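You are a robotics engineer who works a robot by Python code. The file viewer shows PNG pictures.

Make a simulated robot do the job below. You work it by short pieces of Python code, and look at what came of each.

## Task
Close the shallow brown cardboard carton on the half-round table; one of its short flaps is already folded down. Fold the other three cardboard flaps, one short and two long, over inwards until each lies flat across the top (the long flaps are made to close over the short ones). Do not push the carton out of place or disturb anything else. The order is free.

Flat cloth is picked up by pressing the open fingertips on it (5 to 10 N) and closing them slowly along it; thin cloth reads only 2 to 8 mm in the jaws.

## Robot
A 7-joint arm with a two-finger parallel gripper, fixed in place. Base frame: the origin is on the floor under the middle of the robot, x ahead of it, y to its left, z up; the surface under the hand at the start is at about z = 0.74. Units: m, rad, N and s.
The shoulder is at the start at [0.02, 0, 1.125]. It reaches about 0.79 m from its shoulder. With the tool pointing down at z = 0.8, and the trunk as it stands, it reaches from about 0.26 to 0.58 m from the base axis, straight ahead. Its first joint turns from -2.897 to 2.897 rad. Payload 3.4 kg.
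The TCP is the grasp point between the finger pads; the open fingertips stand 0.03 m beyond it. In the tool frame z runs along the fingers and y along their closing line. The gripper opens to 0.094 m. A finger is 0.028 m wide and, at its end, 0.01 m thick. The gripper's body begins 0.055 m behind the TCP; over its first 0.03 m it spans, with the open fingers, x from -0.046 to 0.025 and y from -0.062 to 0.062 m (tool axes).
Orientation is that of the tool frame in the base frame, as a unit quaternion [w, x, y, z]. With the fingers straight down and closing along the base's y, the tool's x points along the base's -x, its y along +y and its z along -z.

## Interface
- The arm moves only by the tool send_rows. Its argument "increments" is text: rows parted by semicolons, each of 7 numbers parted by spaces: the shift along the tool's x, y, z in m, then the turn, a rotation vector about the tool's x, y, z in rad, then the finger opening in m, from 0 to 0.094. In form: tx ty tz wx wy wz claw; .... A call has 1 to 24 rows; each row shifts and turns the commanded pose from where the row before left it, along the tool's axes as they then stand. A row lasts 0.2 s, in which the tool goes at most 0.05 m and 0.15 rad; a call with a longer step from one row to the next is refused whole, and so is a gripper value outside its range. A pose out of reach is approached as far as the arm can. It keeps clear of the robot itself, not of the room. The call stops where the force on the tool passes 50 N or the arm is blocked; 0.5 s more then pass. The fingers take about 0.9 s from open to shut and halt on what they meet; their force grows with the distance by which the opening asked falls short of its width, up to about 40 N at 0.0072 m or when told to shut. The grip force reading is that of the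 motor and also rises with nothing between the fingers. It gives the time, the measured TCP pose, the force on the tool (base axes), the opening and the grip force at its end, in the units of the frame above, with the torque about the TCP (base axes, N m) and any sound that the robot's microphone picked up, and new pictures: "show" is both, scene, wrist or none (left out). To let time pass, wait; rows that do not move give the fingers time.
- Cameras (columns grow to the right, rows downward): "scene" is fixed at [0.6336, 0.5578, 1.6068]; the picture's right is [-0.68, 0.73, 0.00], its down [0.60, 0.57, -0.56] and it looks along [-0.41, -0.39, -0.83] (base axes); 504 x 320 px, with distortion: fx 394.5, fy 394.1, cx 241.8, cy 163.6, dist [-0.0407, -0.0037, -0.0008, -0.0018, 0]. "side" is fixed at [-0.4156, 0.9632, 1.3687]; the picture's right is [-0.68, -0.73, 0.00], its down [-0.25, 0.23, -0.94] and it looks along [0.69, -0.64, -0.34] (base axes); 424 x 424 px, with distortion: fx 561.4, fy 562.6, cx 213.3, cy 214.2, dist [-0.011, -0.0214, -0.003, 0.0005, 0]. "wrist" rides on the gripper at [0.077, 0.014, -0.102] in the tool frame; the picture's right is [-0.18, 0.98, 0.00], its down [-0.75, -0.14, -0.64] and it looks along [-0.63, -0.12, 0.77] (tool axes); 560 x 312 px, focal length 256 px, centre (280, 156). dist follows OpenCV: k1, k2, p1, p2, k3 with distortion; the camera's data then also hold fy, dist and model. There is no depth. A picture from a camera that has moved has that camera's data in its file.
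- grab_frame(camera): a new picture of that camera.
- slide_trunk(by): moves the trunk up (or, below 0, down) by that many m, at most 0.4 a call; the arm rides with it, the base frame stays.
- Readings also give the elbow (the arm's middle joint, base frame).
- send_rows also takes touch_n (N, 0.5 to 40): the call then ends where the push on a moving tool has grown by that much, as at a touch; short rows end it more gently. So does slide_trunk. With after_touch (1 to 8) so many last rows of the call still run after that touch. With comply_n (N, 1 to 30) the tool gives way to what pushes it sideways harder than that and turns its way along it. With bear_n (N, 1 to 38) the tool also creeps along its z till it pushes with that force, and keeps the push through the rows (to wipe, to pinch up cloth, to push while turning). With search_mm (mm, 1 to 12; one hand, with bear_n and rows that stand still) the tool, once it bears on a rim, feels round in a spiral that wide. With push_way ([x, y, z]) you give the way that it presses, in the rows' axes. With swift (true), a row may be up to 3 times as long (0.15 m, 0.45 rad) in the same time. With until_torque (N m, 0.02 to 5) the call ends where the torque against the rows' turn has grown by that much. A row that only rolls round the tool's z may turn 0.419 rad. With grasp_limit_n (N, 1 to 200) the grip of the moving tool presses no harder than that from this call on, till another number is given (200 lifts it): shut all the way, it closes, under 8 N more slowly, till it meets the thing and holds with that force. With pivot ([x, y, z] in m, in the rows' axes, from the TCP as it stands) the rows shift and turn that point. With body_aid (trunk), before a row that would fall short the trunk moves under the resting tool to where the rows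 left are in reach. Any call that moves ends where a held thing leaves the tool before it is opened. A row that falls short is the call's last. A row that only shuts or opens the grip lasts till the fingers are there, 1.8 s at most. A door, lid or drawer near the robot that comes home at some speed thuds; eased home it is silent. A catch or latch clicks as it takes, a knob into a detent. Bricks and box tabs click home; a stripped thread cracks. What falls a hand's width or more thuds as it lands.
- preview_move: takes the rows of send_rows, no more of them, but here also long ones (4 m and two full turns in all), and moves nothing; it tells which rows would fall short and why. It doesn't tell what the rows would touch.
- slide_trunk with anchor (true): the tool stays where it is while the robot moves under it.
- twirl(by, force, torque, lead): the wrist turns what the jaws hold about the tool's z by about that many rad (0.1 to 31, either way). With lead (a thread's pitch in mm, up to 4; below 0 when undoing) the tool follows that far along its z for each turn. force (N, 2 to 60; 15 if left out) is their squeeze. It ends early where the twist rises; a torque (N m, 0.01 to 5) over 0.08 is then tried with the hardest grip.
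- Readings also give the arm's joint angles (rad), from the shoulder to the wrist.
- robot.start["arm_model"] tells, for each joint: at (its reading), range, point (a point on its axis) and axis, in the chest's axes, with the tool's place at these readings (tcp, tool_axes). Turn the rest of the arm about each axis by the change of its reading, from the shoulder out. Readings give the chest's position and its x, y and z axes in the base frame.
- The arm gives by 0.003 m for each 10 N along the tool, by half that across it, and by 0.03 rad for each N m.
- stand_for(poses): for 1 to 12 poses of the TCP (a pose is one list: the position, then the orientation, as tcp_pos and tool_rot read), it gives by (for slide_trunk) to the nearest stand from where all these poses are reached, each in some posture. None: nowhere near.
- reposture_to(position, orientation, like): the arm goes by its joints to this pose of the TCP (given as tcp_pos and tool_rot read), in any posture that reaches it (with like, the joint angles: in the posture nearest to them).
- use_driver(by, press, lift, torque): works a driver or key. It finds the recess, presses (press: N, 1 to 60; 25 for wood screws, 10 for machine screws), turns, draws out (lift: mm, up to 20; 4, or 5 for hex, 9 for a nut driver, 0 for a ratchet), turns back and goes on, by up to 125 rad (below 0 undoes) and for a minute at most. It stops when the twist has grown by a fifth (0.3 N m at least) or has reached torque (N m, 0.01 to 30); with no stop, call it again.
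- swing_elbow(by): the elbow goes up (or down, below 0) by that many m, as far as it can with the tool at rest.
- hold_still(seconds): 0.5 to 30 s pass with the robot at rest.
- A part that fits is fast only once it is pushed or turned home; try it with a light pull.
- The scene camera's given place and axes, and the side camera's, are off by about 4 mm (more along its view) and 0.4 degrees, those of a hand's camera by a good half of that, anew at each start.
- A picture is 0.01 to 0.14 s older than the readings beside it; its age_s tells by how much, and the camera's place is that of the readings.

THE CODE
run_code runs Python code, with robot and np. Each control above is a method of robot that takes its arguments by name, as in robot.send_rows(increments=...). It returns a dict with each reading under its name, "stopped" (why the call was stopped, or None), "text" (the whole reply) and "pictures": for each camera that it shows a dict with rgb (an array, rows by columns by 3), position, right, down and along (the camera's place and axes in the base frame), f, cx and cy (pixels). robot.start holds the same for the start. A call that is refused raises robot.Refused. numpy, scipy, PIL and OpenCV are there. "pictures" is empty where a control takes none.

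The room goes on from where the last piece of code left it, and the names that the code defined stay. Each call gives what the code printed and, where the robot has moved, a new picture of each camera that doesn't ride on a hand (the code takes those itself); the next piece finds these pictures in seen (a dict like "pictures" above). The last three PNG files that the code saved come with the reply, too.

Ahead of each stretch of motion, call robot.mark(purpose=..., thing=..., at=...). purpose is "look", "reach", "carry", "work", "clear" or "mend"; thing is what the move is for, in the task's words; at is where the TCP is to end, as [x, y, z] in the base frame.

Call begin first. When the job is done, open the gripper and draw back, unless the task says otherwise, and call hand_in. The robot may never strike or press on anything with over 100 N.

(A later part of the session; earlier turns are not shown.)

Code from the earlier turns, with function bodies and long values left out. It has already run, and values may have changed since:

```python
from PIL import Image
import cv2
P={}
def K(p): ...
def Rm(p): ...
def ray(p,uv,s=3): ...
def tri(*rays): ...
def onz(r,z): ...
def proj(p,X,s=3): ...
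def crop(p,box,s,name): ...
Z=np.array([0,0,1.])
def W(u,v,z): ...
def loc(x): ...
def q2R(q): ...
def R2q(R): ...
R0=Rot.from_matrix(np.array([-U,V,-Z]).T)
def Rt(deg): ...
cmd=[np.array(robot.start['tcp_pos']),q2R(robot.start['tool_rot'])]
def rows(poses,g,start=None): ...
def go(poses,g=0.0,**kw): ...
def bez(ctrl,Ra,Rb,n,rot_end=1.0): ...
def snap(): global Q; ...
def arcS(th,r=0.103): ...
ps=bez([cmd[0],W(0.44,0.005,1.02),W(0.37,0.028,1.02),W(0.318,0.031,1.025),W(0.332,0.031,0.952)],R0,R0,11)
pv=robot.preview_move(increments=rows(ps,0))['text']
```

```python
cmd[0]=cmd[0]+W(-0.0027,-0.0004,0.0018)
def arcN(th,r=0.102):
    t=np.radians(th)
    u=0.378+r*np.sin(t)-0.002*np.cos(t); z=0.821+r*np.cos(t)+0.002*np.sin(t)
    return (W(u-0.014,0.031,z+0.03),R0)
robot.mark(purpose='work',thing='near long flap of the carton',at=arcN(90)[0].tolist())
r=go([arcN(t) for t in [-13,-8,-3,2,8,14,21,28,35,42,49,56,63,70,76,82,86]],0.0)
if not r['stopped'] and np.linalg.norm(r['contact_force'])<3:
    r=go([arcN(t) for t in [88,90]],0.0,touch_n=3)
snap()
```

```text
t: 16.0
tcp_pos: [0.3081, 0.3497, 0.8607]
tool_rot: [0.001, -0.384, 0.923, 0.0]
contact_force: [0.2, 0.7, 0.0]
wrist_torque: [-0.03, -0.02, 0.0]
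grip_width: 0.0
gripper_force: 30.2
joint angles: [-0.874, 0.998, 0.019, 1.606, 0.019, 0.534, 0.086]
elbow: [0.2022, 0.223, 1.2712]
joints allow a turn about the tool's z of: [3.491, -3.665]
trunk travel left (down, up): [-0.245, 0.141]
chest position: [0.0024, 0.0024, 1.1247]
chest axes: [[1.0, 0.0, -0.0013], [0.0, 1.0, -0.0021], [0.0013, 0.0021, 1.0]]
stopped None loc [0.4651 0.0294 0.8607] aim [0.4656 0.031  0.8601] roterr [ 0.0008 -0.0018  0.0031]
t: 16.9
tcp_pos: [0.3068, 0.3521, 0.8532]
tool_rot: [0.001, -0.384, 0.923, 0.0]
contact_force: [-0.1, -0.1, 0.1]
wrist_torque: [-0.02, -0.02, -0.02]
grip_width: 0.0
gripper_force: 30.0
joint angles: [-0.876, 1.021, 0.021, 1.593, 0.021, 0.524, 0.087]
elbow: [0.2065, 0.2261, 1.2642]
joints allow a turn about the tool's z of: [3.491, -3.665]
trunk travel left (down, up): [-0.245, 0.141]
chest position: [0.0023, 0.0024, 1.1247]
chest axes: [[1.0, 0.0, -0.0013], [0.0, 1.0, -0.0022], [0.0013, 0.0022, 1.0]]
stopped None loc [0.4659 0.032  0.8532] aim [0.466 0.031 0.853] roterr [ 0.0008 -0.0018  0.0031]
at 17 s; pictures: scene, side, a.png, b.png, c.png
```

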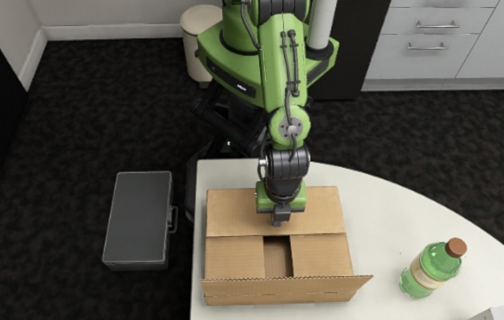

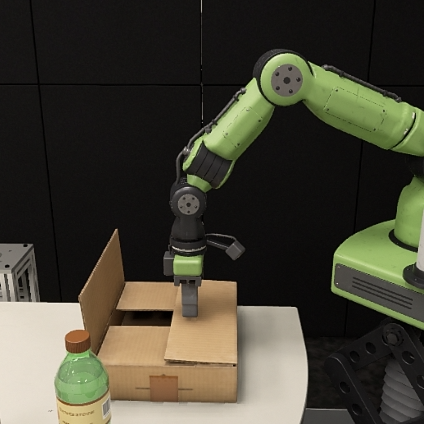

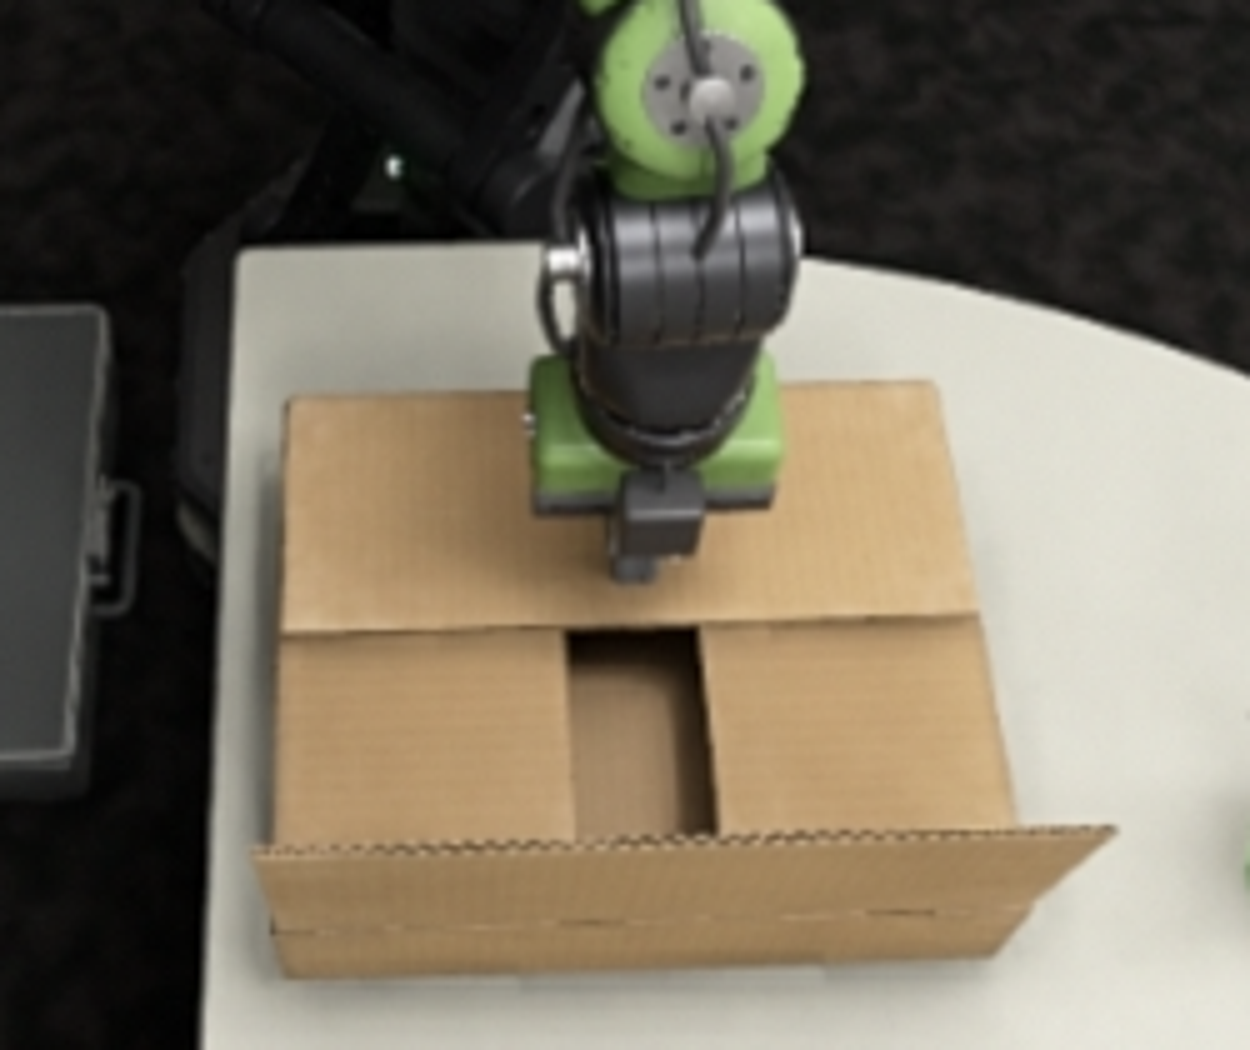

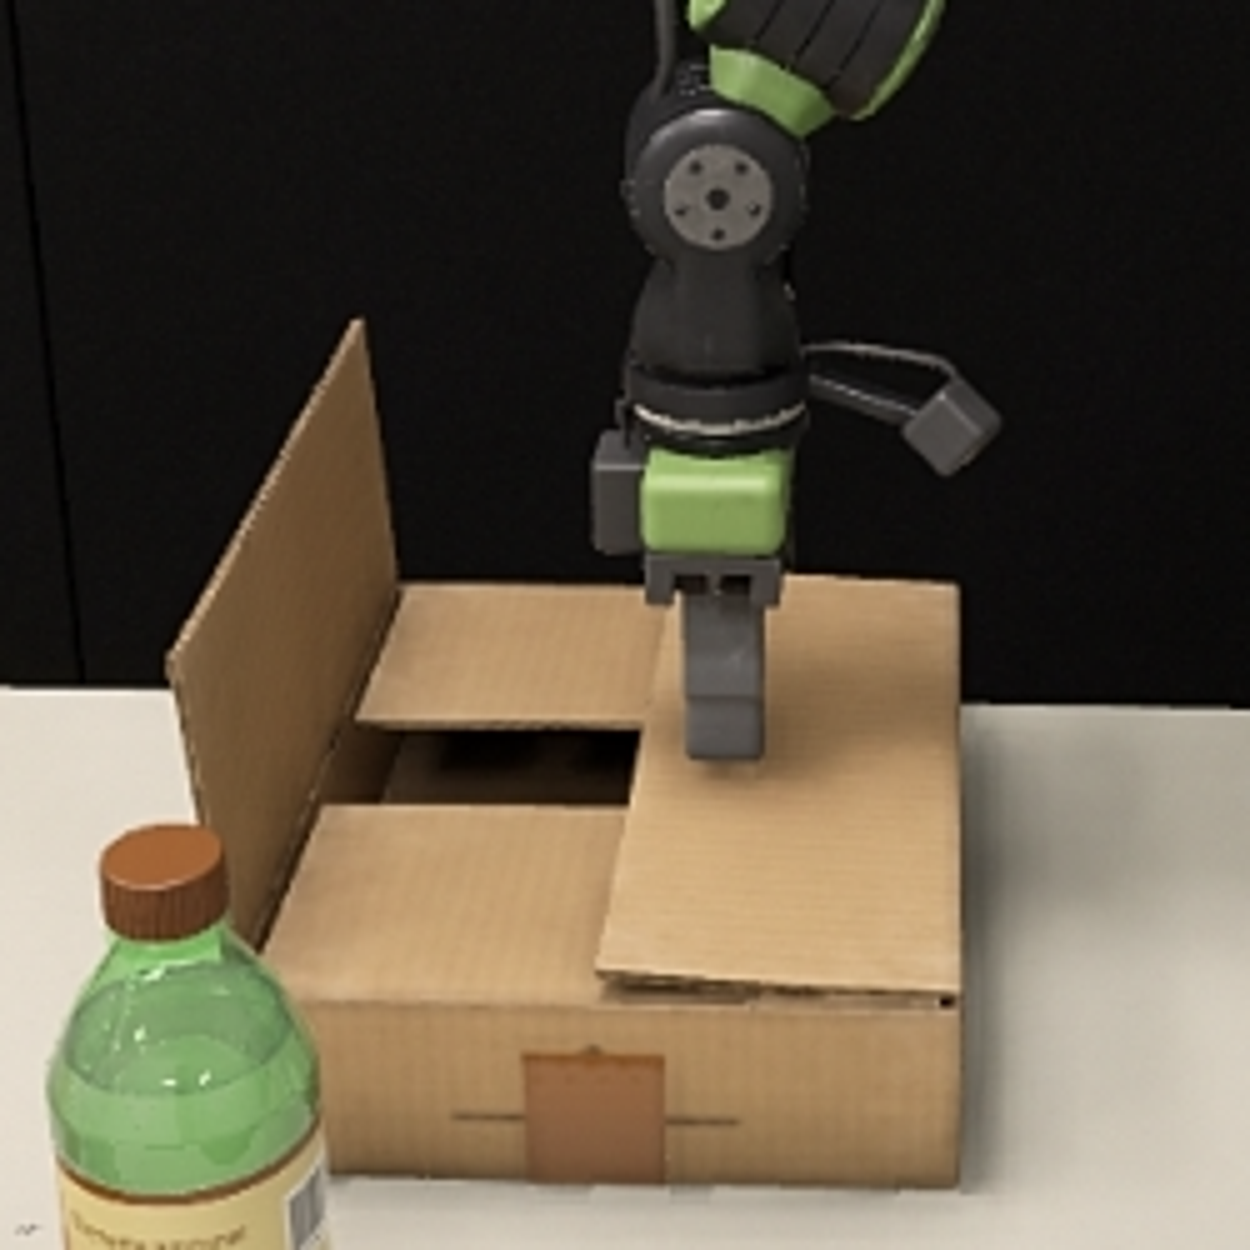

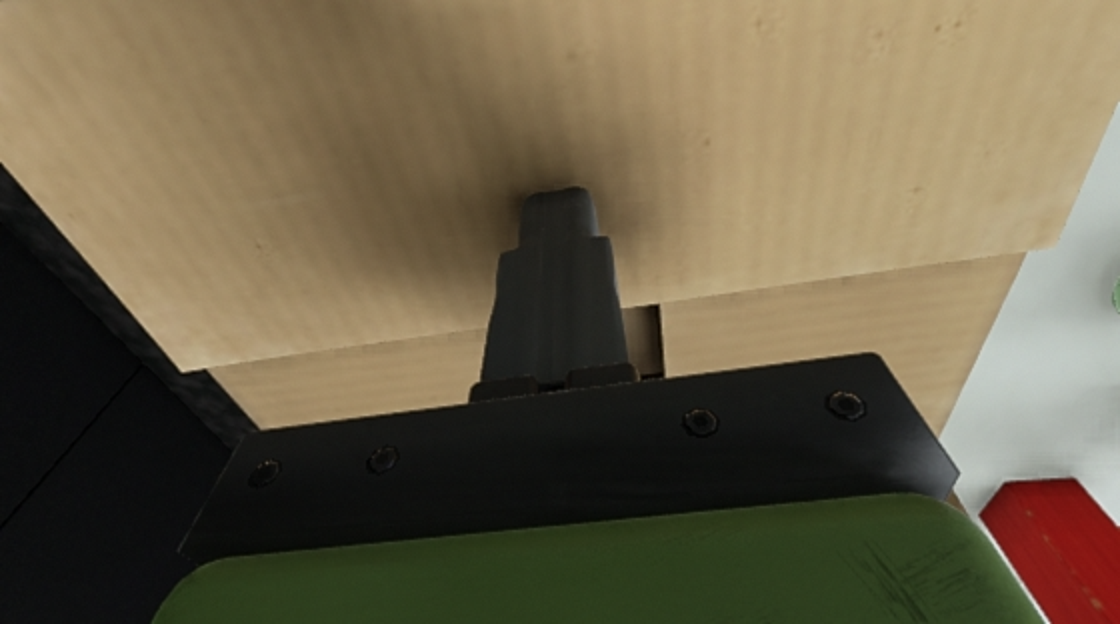

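```python
p=cmd[0].copy()
robot.mark(purpose='work',thing='near long flap of the carton',at=(p-Z*0.0045).tolist())
r=go([(p-Z*0.0025,R0),(p-Z*0.0045,R0)],0.0,touch_n=3)
snap()
```

```text
t: 17.6
tcp_pos: [0.3079, 0.35, 0.8493]
tool_rot: [0.001, -0.384, 0.923, 0.0]
contact_force: [0.3, 0.1, 1.1]
wrist_torque: [-0.04, 0.0, -0.01]
grip_width: 0.0
gripper_force: 29.9
joint angles: [-0.874, 1.028, 0.021, 1.593, 0.019, 0.517, 0.086]
elbow: [0.2106, 0.2269, 1.2633]
joints allow a turn about the tool's z of: [3.491, -3.665]
trunk travel left (down, up): [-0.245, 0.141]
chest position: [0.0024, 0.0025, 1.1247]
chest axes: [[1.0, 0.0, -0.0013], [0.0, 1.0, -0.0022], [0.0013, 0.0022, 1.0]]
stopped None loc [0.4652 0.0298 0.8493] aim [0.466  0.031  0.8485] roterr [ 0.0008 -0.0018  0.0031]
at 18 s; pictures: scene, side, a.png, b.png, c.png
```

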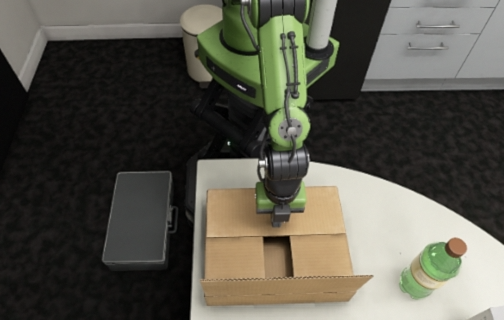

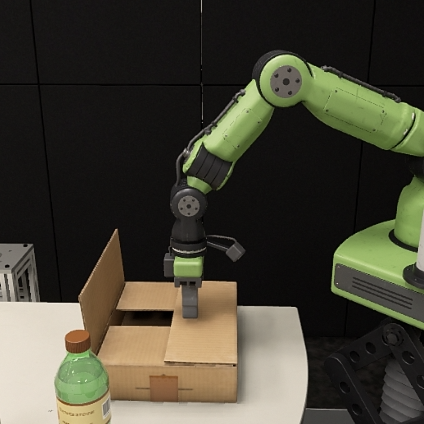

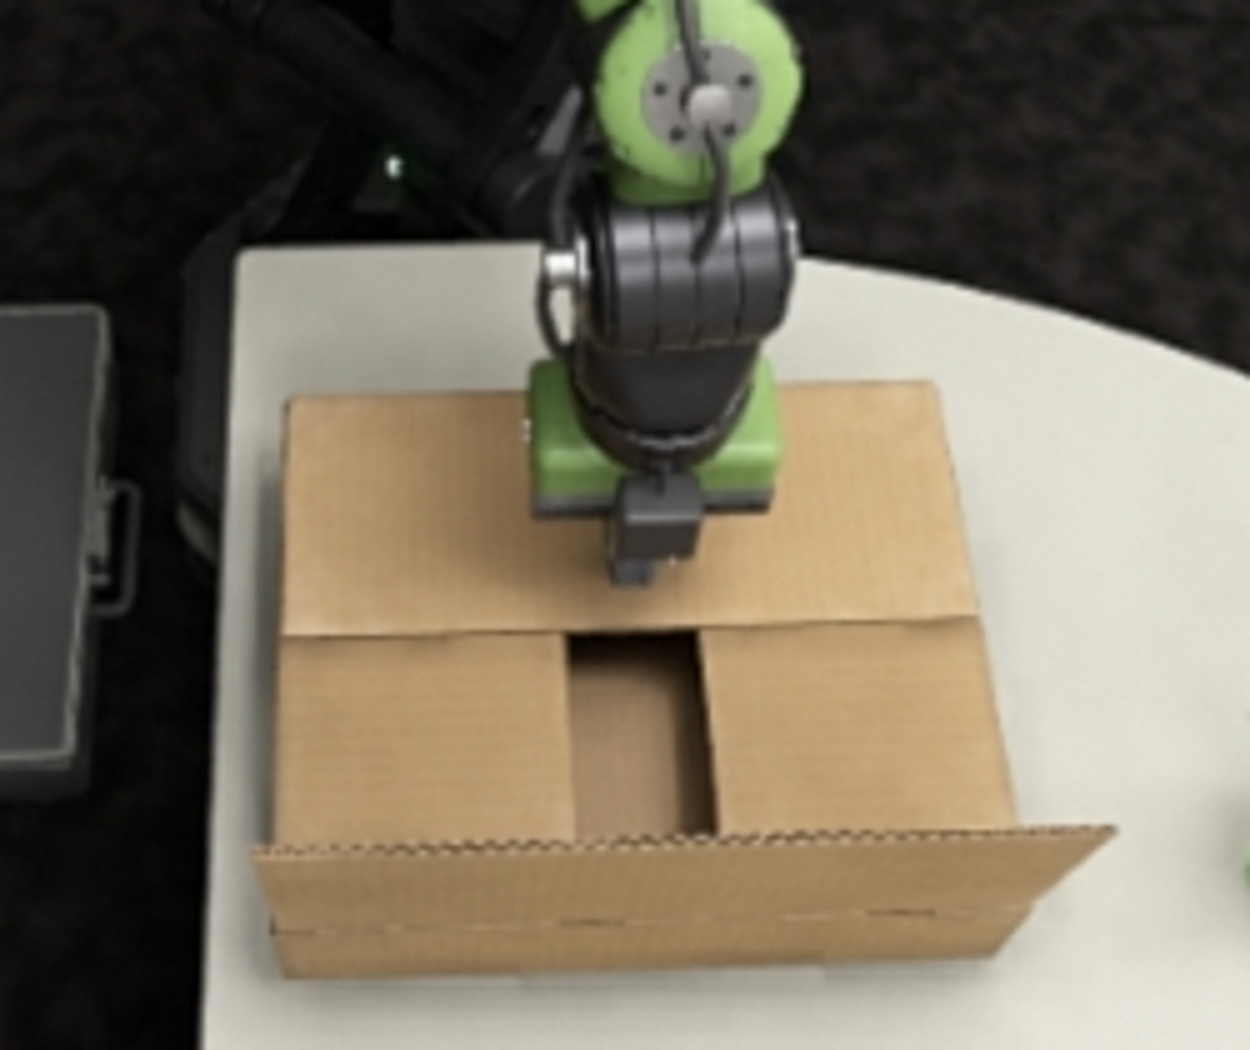

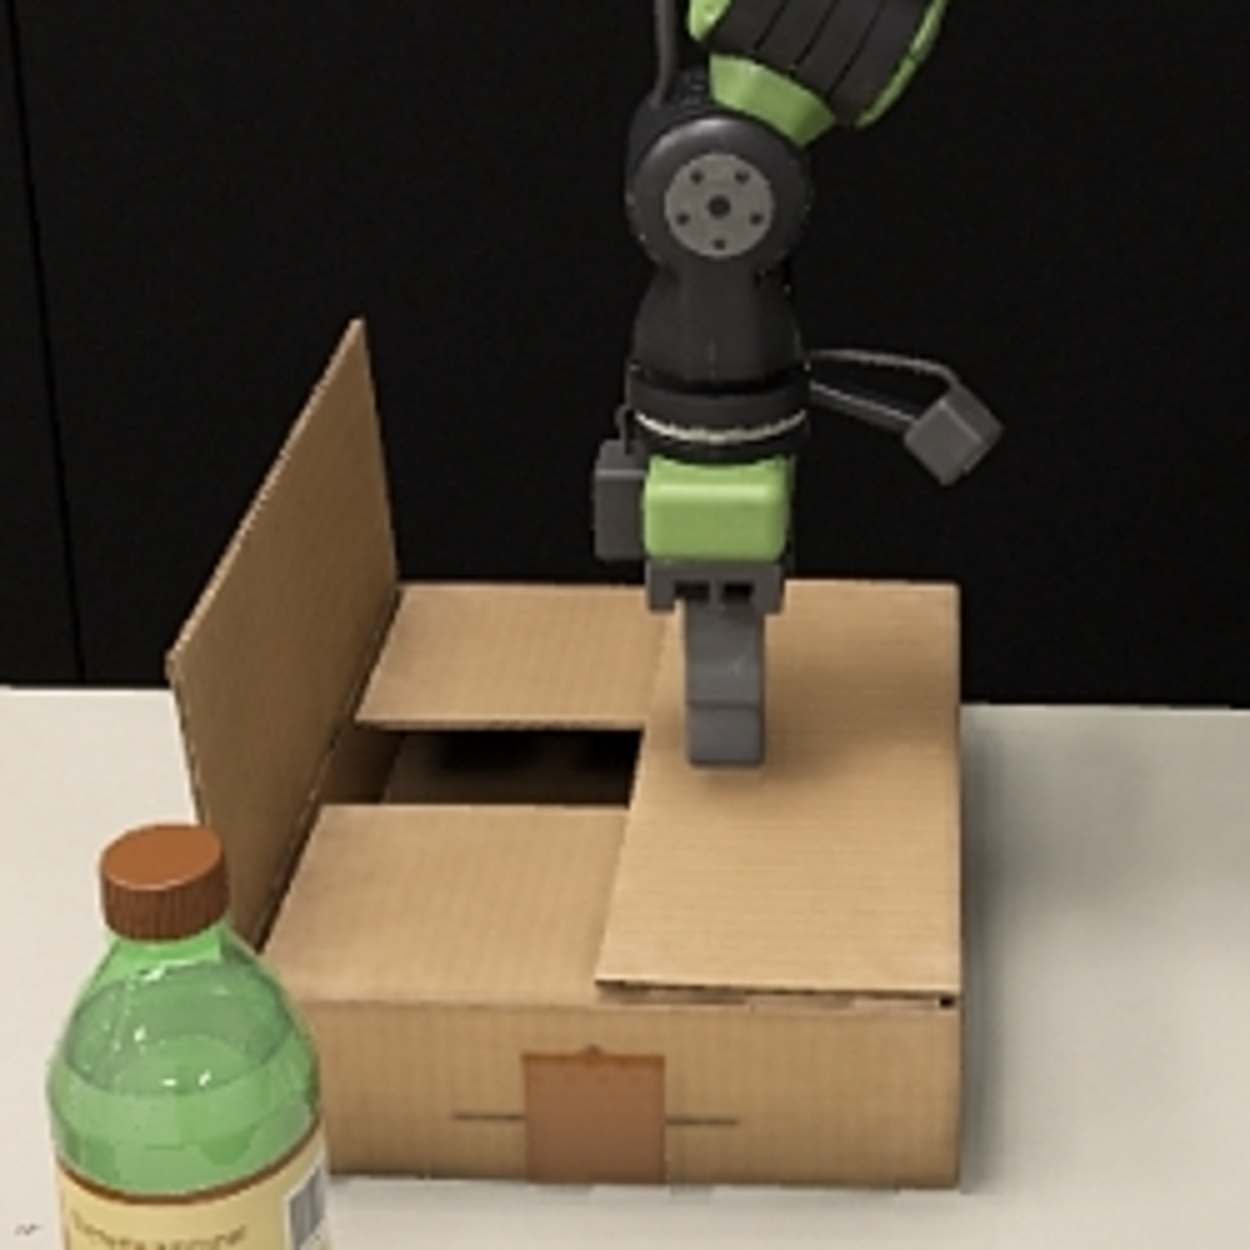

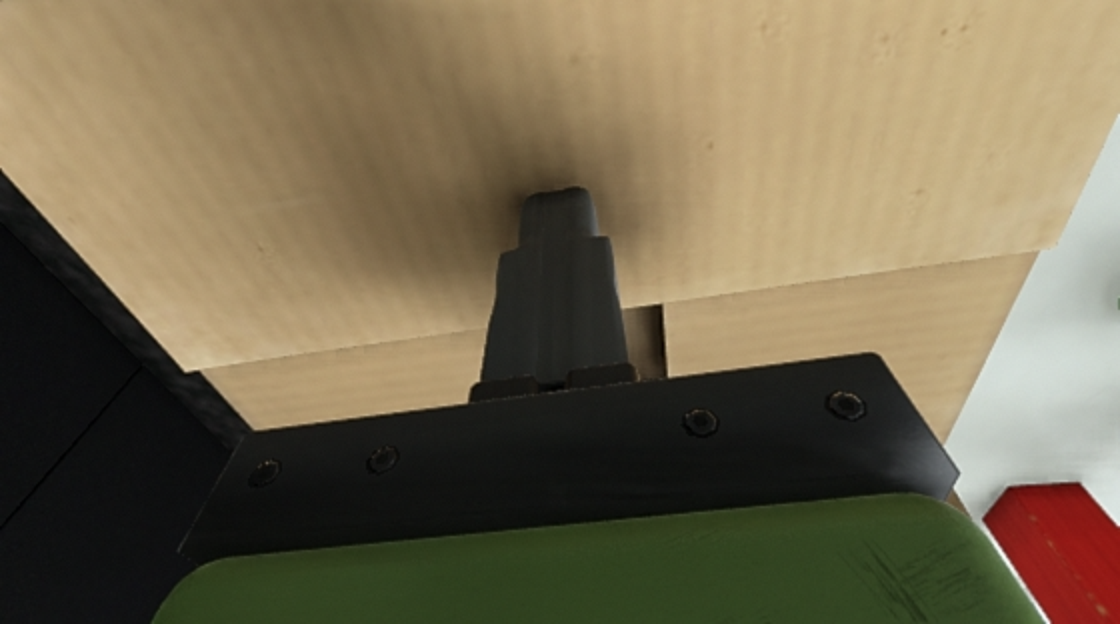

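```python
ps=bez([cmd[0],W(0.470,0.031,0.97),W(0.58,0.031,1.03),W(0.675,0.031,1.045),W(0.655,0.031,0.952)],R0,Rt(25),14,0.8)
for p,R in ps: print(loc(p), loc(p+R.apply([0.014,0,0.03])), loc(p+R.apply([-0.014,0,0.03])))
def arcF(th,r=0.102):
    t=np.radians(th); R=Rt(np.interp(th,[0,85],[25,0]))
    u=0.619-r*np.sin(t)+0.002*np.cos(t); z=np.interp(th,[0,90],[0.820,0.8162])+r*np.cos(t)+0.002*np.sin(t)
    return (W(u,0.031,z)-R.apply([0.014,0,0.03]),R)
fold=[arcF(t) for t in [-14,-9,-4,1,7,14,21,28,35,42,49,56,63,70,76,82,86]]
pv=robot.preview_move(increments=rows(ps+fold[::2],0))['text']; print(pv)
```

```text
[0.4668 0.031  0.8607] [0.4534 0.031  0.8305] [0.4814 0.031  0.831 ]
[0.4695 0.031  0.878 ] [0.457  0.031  0.8473] [0.4849 0.031  0.8487]
[0.4753 0.031  0.8989] [0.4639 0.031  0.8678] [0.4918 0.031  0.8702]
[0.4854 0.031  0.9219] [0.4753 0.031  0.8904] [0.5031 0.031  0.8939]
[0.5004 0.031  0.9453] [0.4918 0.031  0.9133] [0.5194 0.031  0.9181]
[0.5201 0.031  0.9671] [0.5131 0.031  0.9348] [0.5404 0.031  0.941 ]
[0.5438 0.031  0.9861] [0.5384 0.031  0.9534] [0.5654 0.031  0.961 ]
[0.5702 0.031  1.001 ] [0.5665 0.031  0.9681] [0.593 0.031 0.977]
[0.5982 0.031  1.0103] [0.596  0.031  0.9773] [0.6221 0.031  0.9875]
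[0.6257 0.031  1.0118] [0.6251 0.031  0.9787] [0.6507 0.031  0.9901]
[0.648 0.031 1.001] [0.648  0.031  0.9679] [0.6733 0.031  0.9797]
[0.6568 0.031  0.9815] [0.6567 0.031  0.9484] [0.6821 0.031  0.9602]
[0.657  0.031  0.9641] [0.6569 0.031  0.931 ] [0.6823 0.031  0.9428]
[0.655 0.031 0.952] [0.655  0.031  0.9189] [0.6804 0.031  0.9307]
every row is in reach
at 18 s; pictures: scene, side
```

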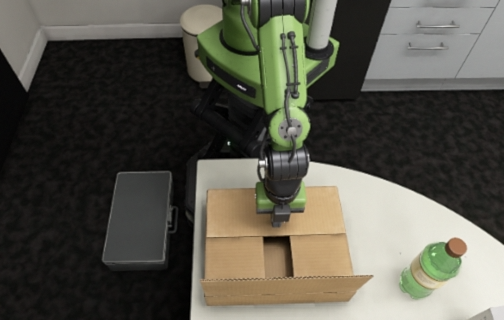

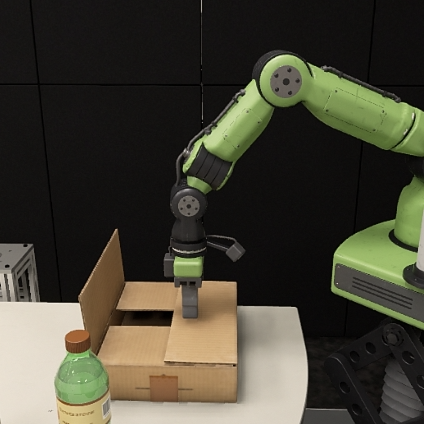

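```python
robot.mark(purpose='reach',thing='far long flap of the carton',at=ps[-1][0].tolist())
r=go(ps,0.0); snap()
```

```text
t: 20.8
tcp_pos: [0.4414, 0.4854, 0.953]
tool_rot: [0.198, -0.377, 0.901, 0.081]
contact_force: [0.0, -0.9, 0.9]
wrist_torque: [-0.01, -0.01, -0.02]
grip_width: 0.0
gripper_force: 29.9
joint angles: [-0.874, 1.157, -0.003, 0.871, 0.045, 0.681, 0.049]
elbow: [0.2172, 0.2398, 1.2234]
joints allow a turn about the tool's z of: [3.84, -4.014]
trunk travel left (down, up): [-0.245, 0.141]
chest position: [0.0011, 0.0041, 1.1245]
chest axes: [[1.0, 0.0, -0.0015], [0.0, 1.0, -0.0024], [0.0015, 0.0024, 1.0]]
stopped None loc [0.6553 0.0311 0.953 ] aim [0.655 0.031 0.952] roterr [-0.006   0.0012  0.0064]
at 21 s; pictures: scene, side, a.png, b.png, c.png
```

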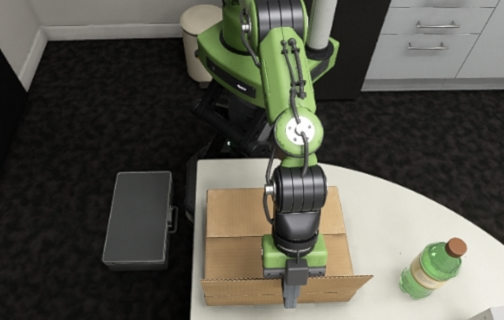

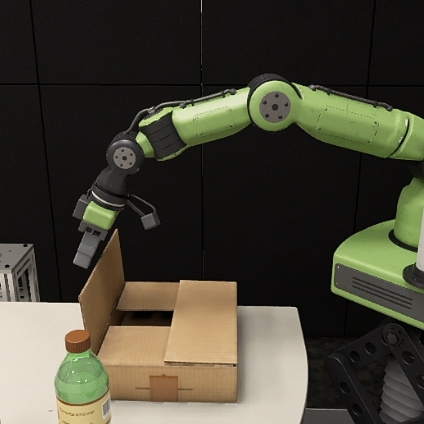

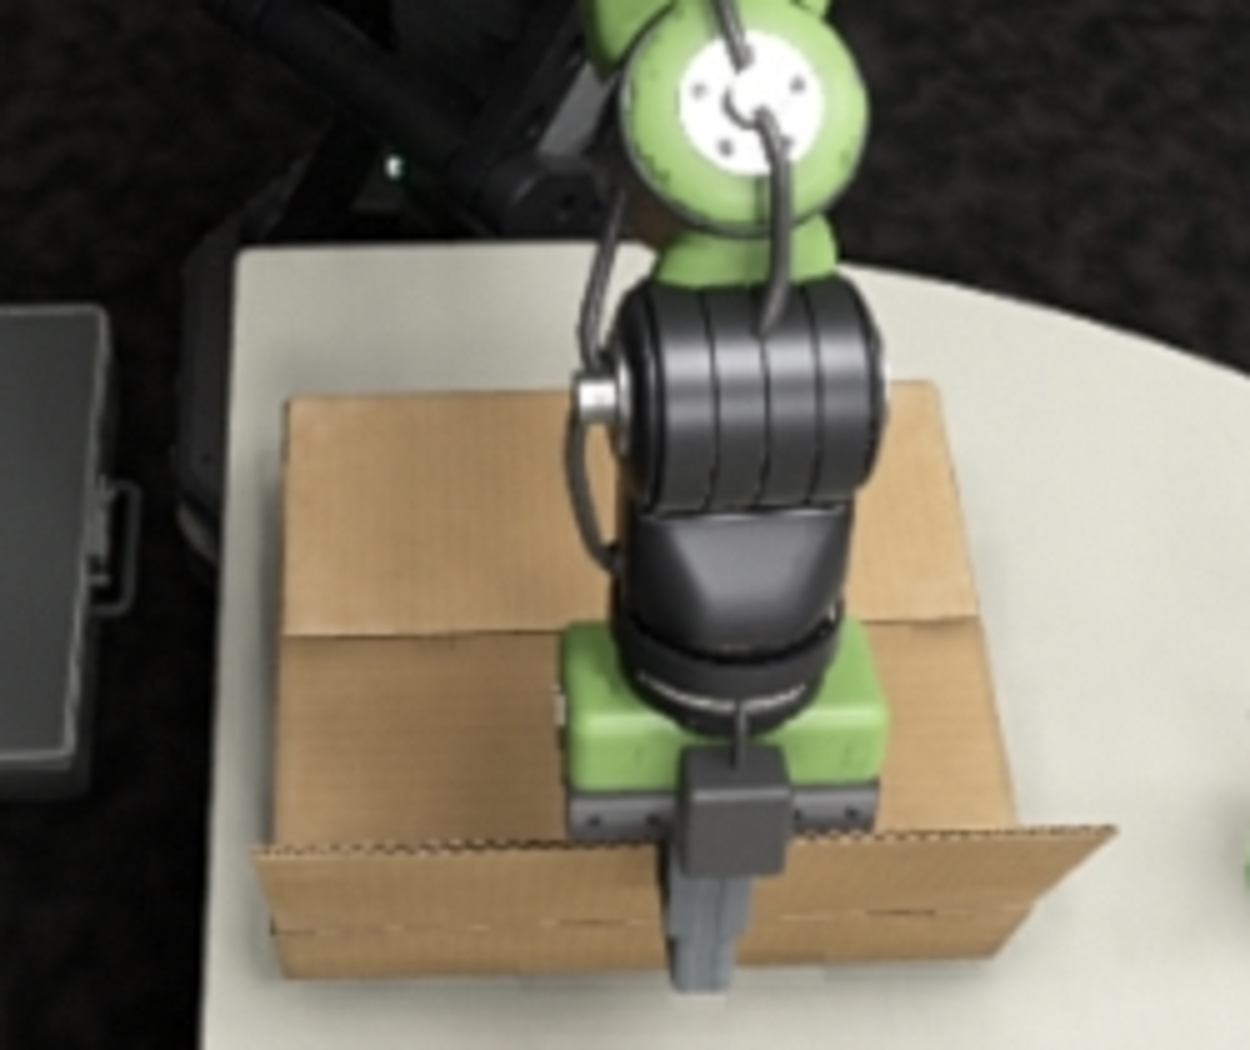

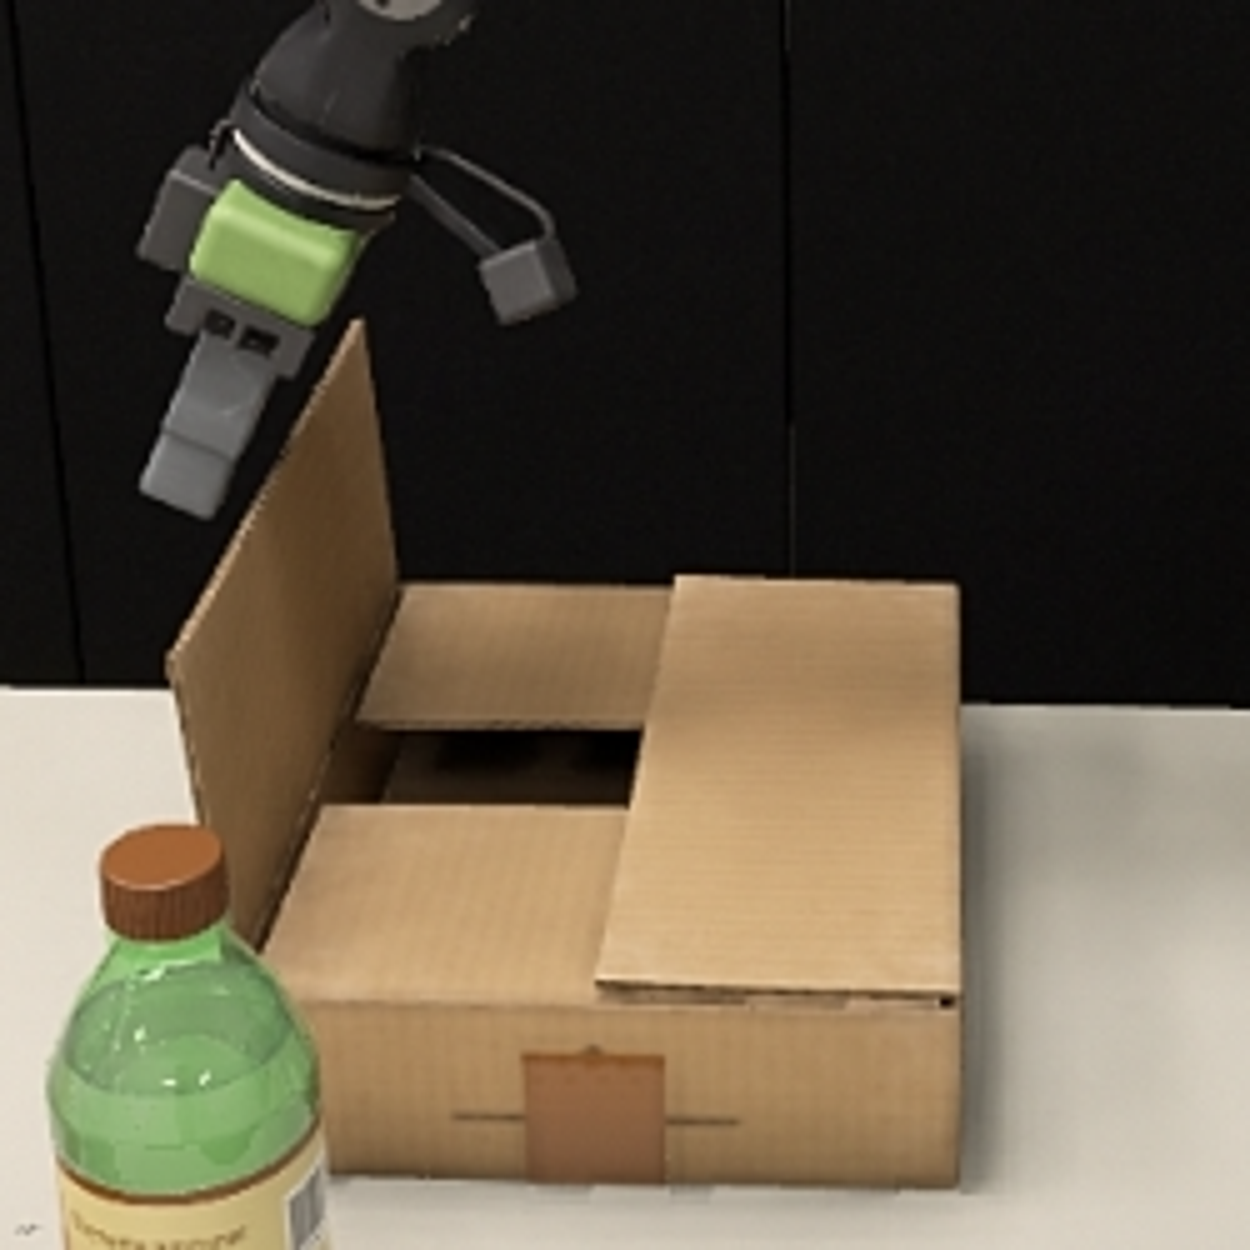

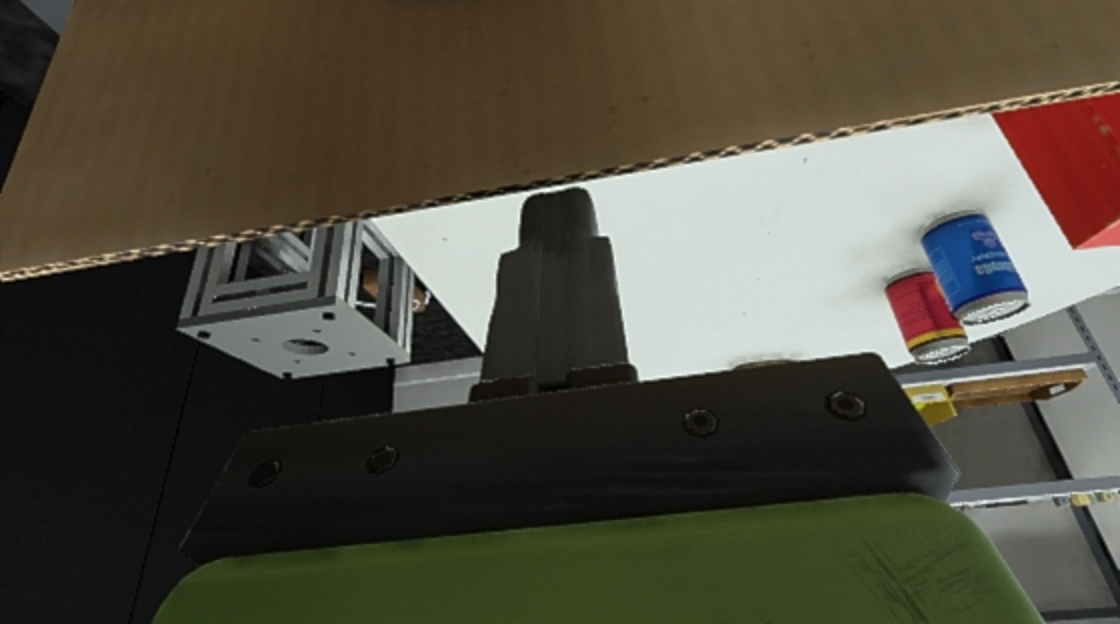

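```python
robot.mark(purpose='work',thing='far long flap of the carton',at=arcF(90)[0].tolist())
r=go(fold,0.0)
if not r['stopped'] and np.linalg.norm(r['contact_force'])<3:
    r=go([arcF(t) for t in [88,90]],0.0,touch_n=3)
snap()
```

```text
t: 24.8
tcp_pos: [0.3552, 0.3972, 0.8568]
tool_rot: [0.001, -0.384, 0.923, 0.001]
contact_force: [0.3, 0.2, -0.4]
wrist_torque: [0.03, 0.03, -0.01]
grip_width: 0.0
gripper_force: 29.9
joint angles: [-0.86, 1.169, 0.028, 1.182, 0.037, 0.787, 0.058]
elbow: [0.2188, 0.2369, 1.2202]
joints allow a turn about the tool's z of: [4.014, -4.189]
trunk travel left (down, up): [-0.245, 0.141]
chest position: [0.0009, 0.0039, 1.1245]
chest axes: [[1.0, 0.0, -0.0013], [0.0, 1.0, -0.0022], [0.0013, 0.0022, 1.0]]
stopped None loc [0.532  0.0297 0.8568] aim [0.5314 0.031  0.8555] roterr [ 0.0026 -0.0011  0.0031]
t: 25.5
tcp_pos: [0.3533, 0.3993, 0.8482]
tool_rot: [0.001, -0.384, 0.923, 0.001]
contact_force: [-0.3, -0.2, -0.1]
wrist_torque: [-0.01, -0.02, 0.0]
grip_width: 0.0
gripper_force: 29.7
joint angles: [-0.862, 1.185, 0.028, 1.176, 0.037, 0.777, 0.058]
elbow: [0.2216, 0.2376, 1.2173]
joints allow a turn about the tool's z of: [4.014, -4.189]
trunk travel left (down, up): [-0.245, 0.141]
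chest position: [0.001, 0.004, 1.1245]
chest axes: [[1.0, 0.0, -0.0014], [0.0, 1.0, -0.0023], [0.0014, 0.0023, 1.0]]
heard: thud
stopped None loc [0.5322 0.0325 0.8482] aim [0.531  0.031  0.8482] roterr [ 0.0026 -0.0011  0.0031]
at 26 s; pictures: scene, side, a.png, b.png, c.png
```

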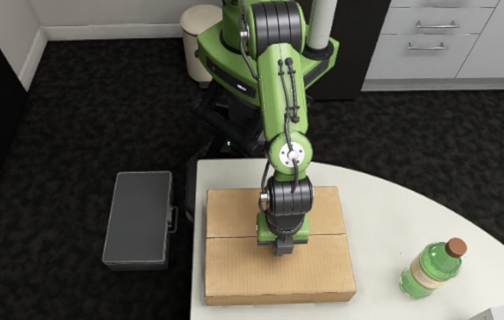

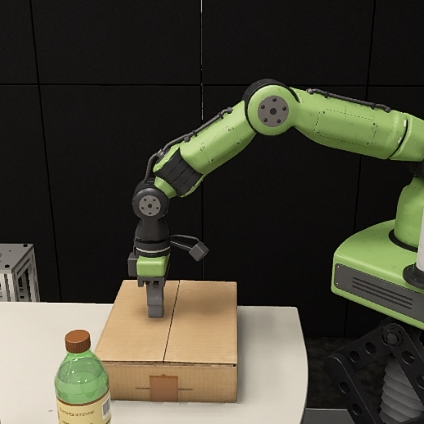

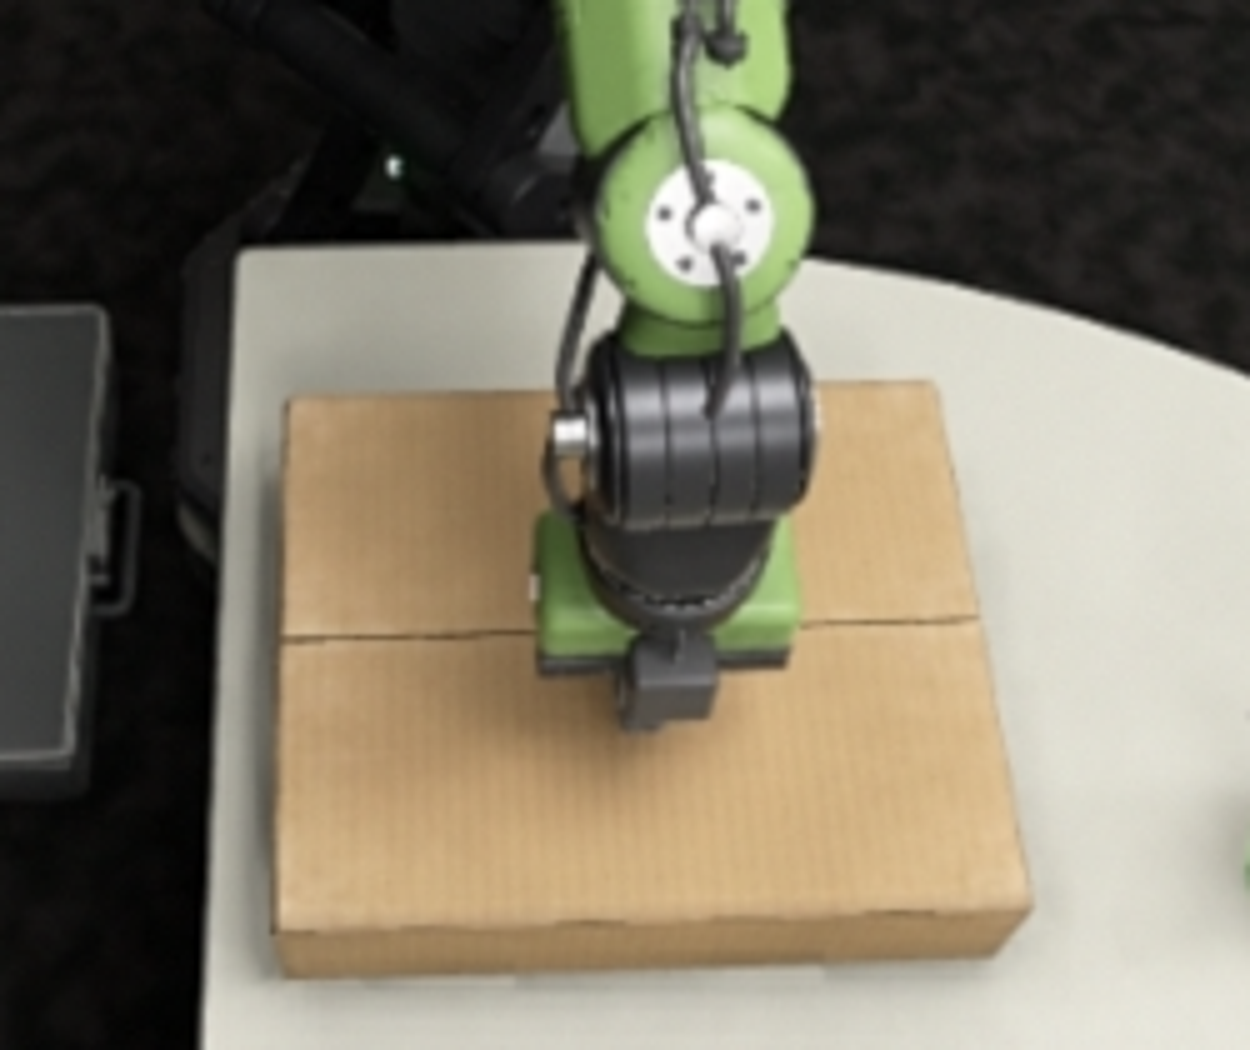

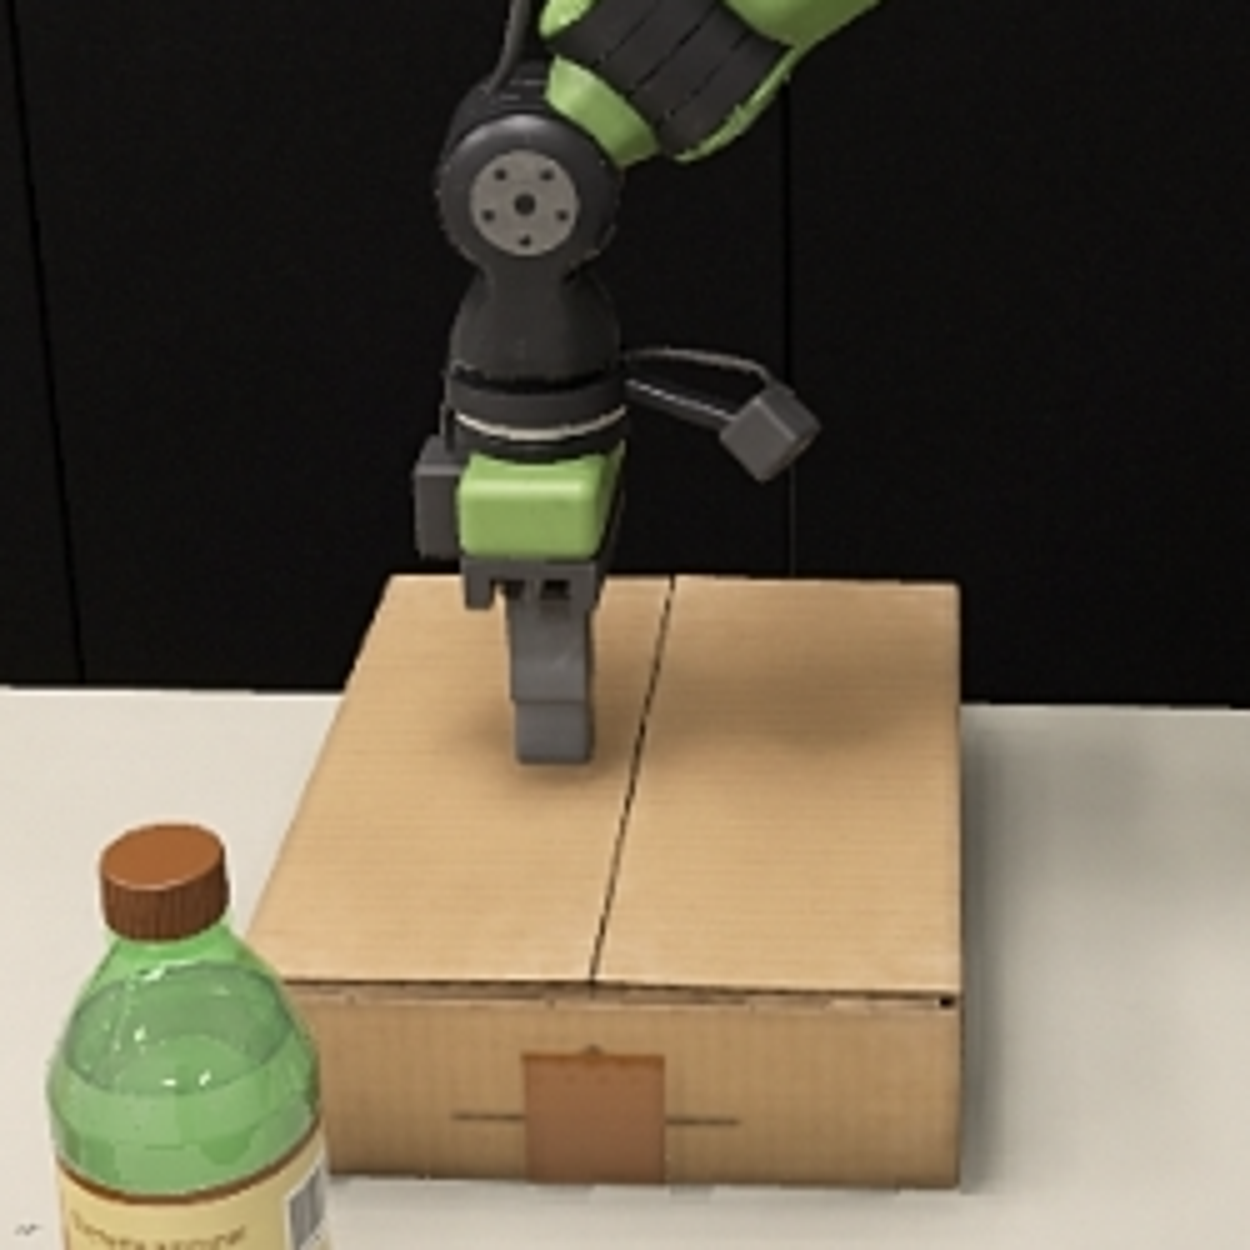

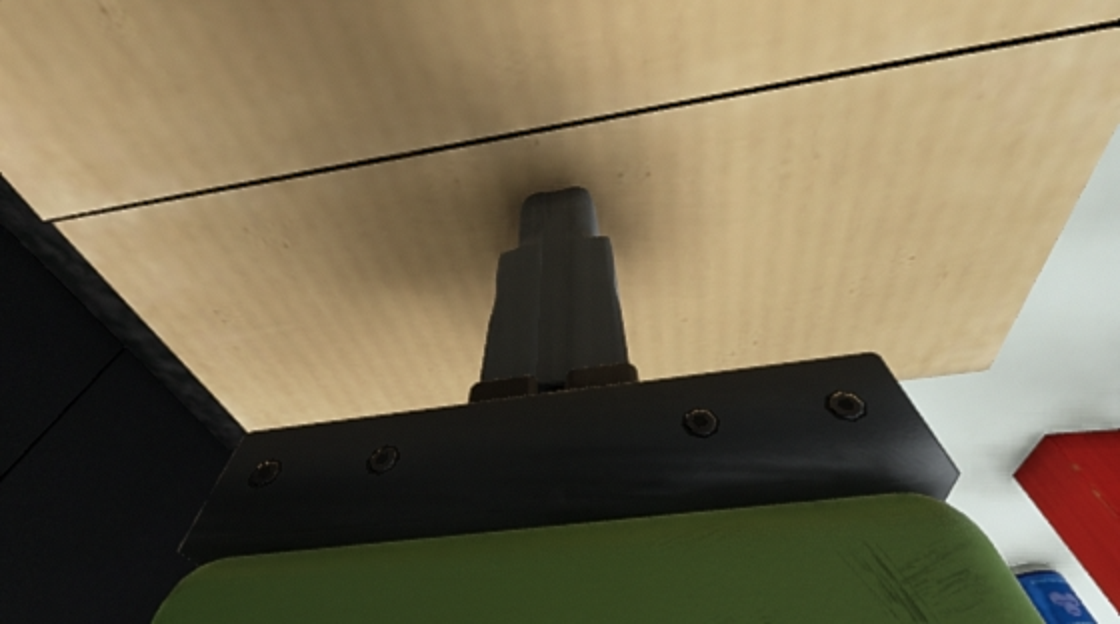

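```python
ps=bez([cmd[0],W(0.531,0.031,0.96),W(0.44,0.02,1.04)],R0,R0,8)
robot.mark(purpose='clear',thing='closed carton',at=ps[-1][0].tolist())
r=go(ps,[0,0.094,0.094,0.094,0.094,0.094,0.094,0.094]); snap()
for c in ['scene','side']:
    pass
a=np.hstack([cv2.copyMakeBorder((0.5*P['scene']['rgb']+0.5*Q['scene']['rgb']).astype(np.uint8),0,104,0,0,cv2.BORDER_CONSTANT),(0.5*P['side']['rgb']+0.5*Q['side']['rgb']).astype(np.uint8)])
Image.fromarray(a).resize((a.shape[1]*2,a.shape[0]*2),Image.LANCZOS).save('a.png')
```

```text
t: 27.5
tcp_pos: [0.2956, 0.3257, 1.0403]
tool_rot: [0.003, -0.384, 0.923, 0.001]
contact_force: [-0.3, -0.7, 0.3]
wrist_torque: [0.04, -0.01, -0.02]
grip_width: 0.0936
gripper_force: 0.1
joint angles: [-0.84, 0.564, 0.047, 1.676, 0.04, 0.895, 0.058]
elbow: [0.1547, 0.1498, 1.3777]
joints allow a turn about the tool's z of: [3.316, -3.491]
trunk travel left (down, up): [-0.245, 0.141]
chest position: [0.0013, 0.0017, 1.1237]
chest axes: [[1.0, 0.0, -0.0008], [0.0, 1.0, -0.0016], [0.0008, 0.0016, 1.0]]
stopped None loc [0.4393 0.0213 1.0403] aim [0.44 0.02 1.04] roterr [ 0.0041 -0.0048  0.0031]
at 28 s; pictures: scene, side, b.png, c.png, a.png
```

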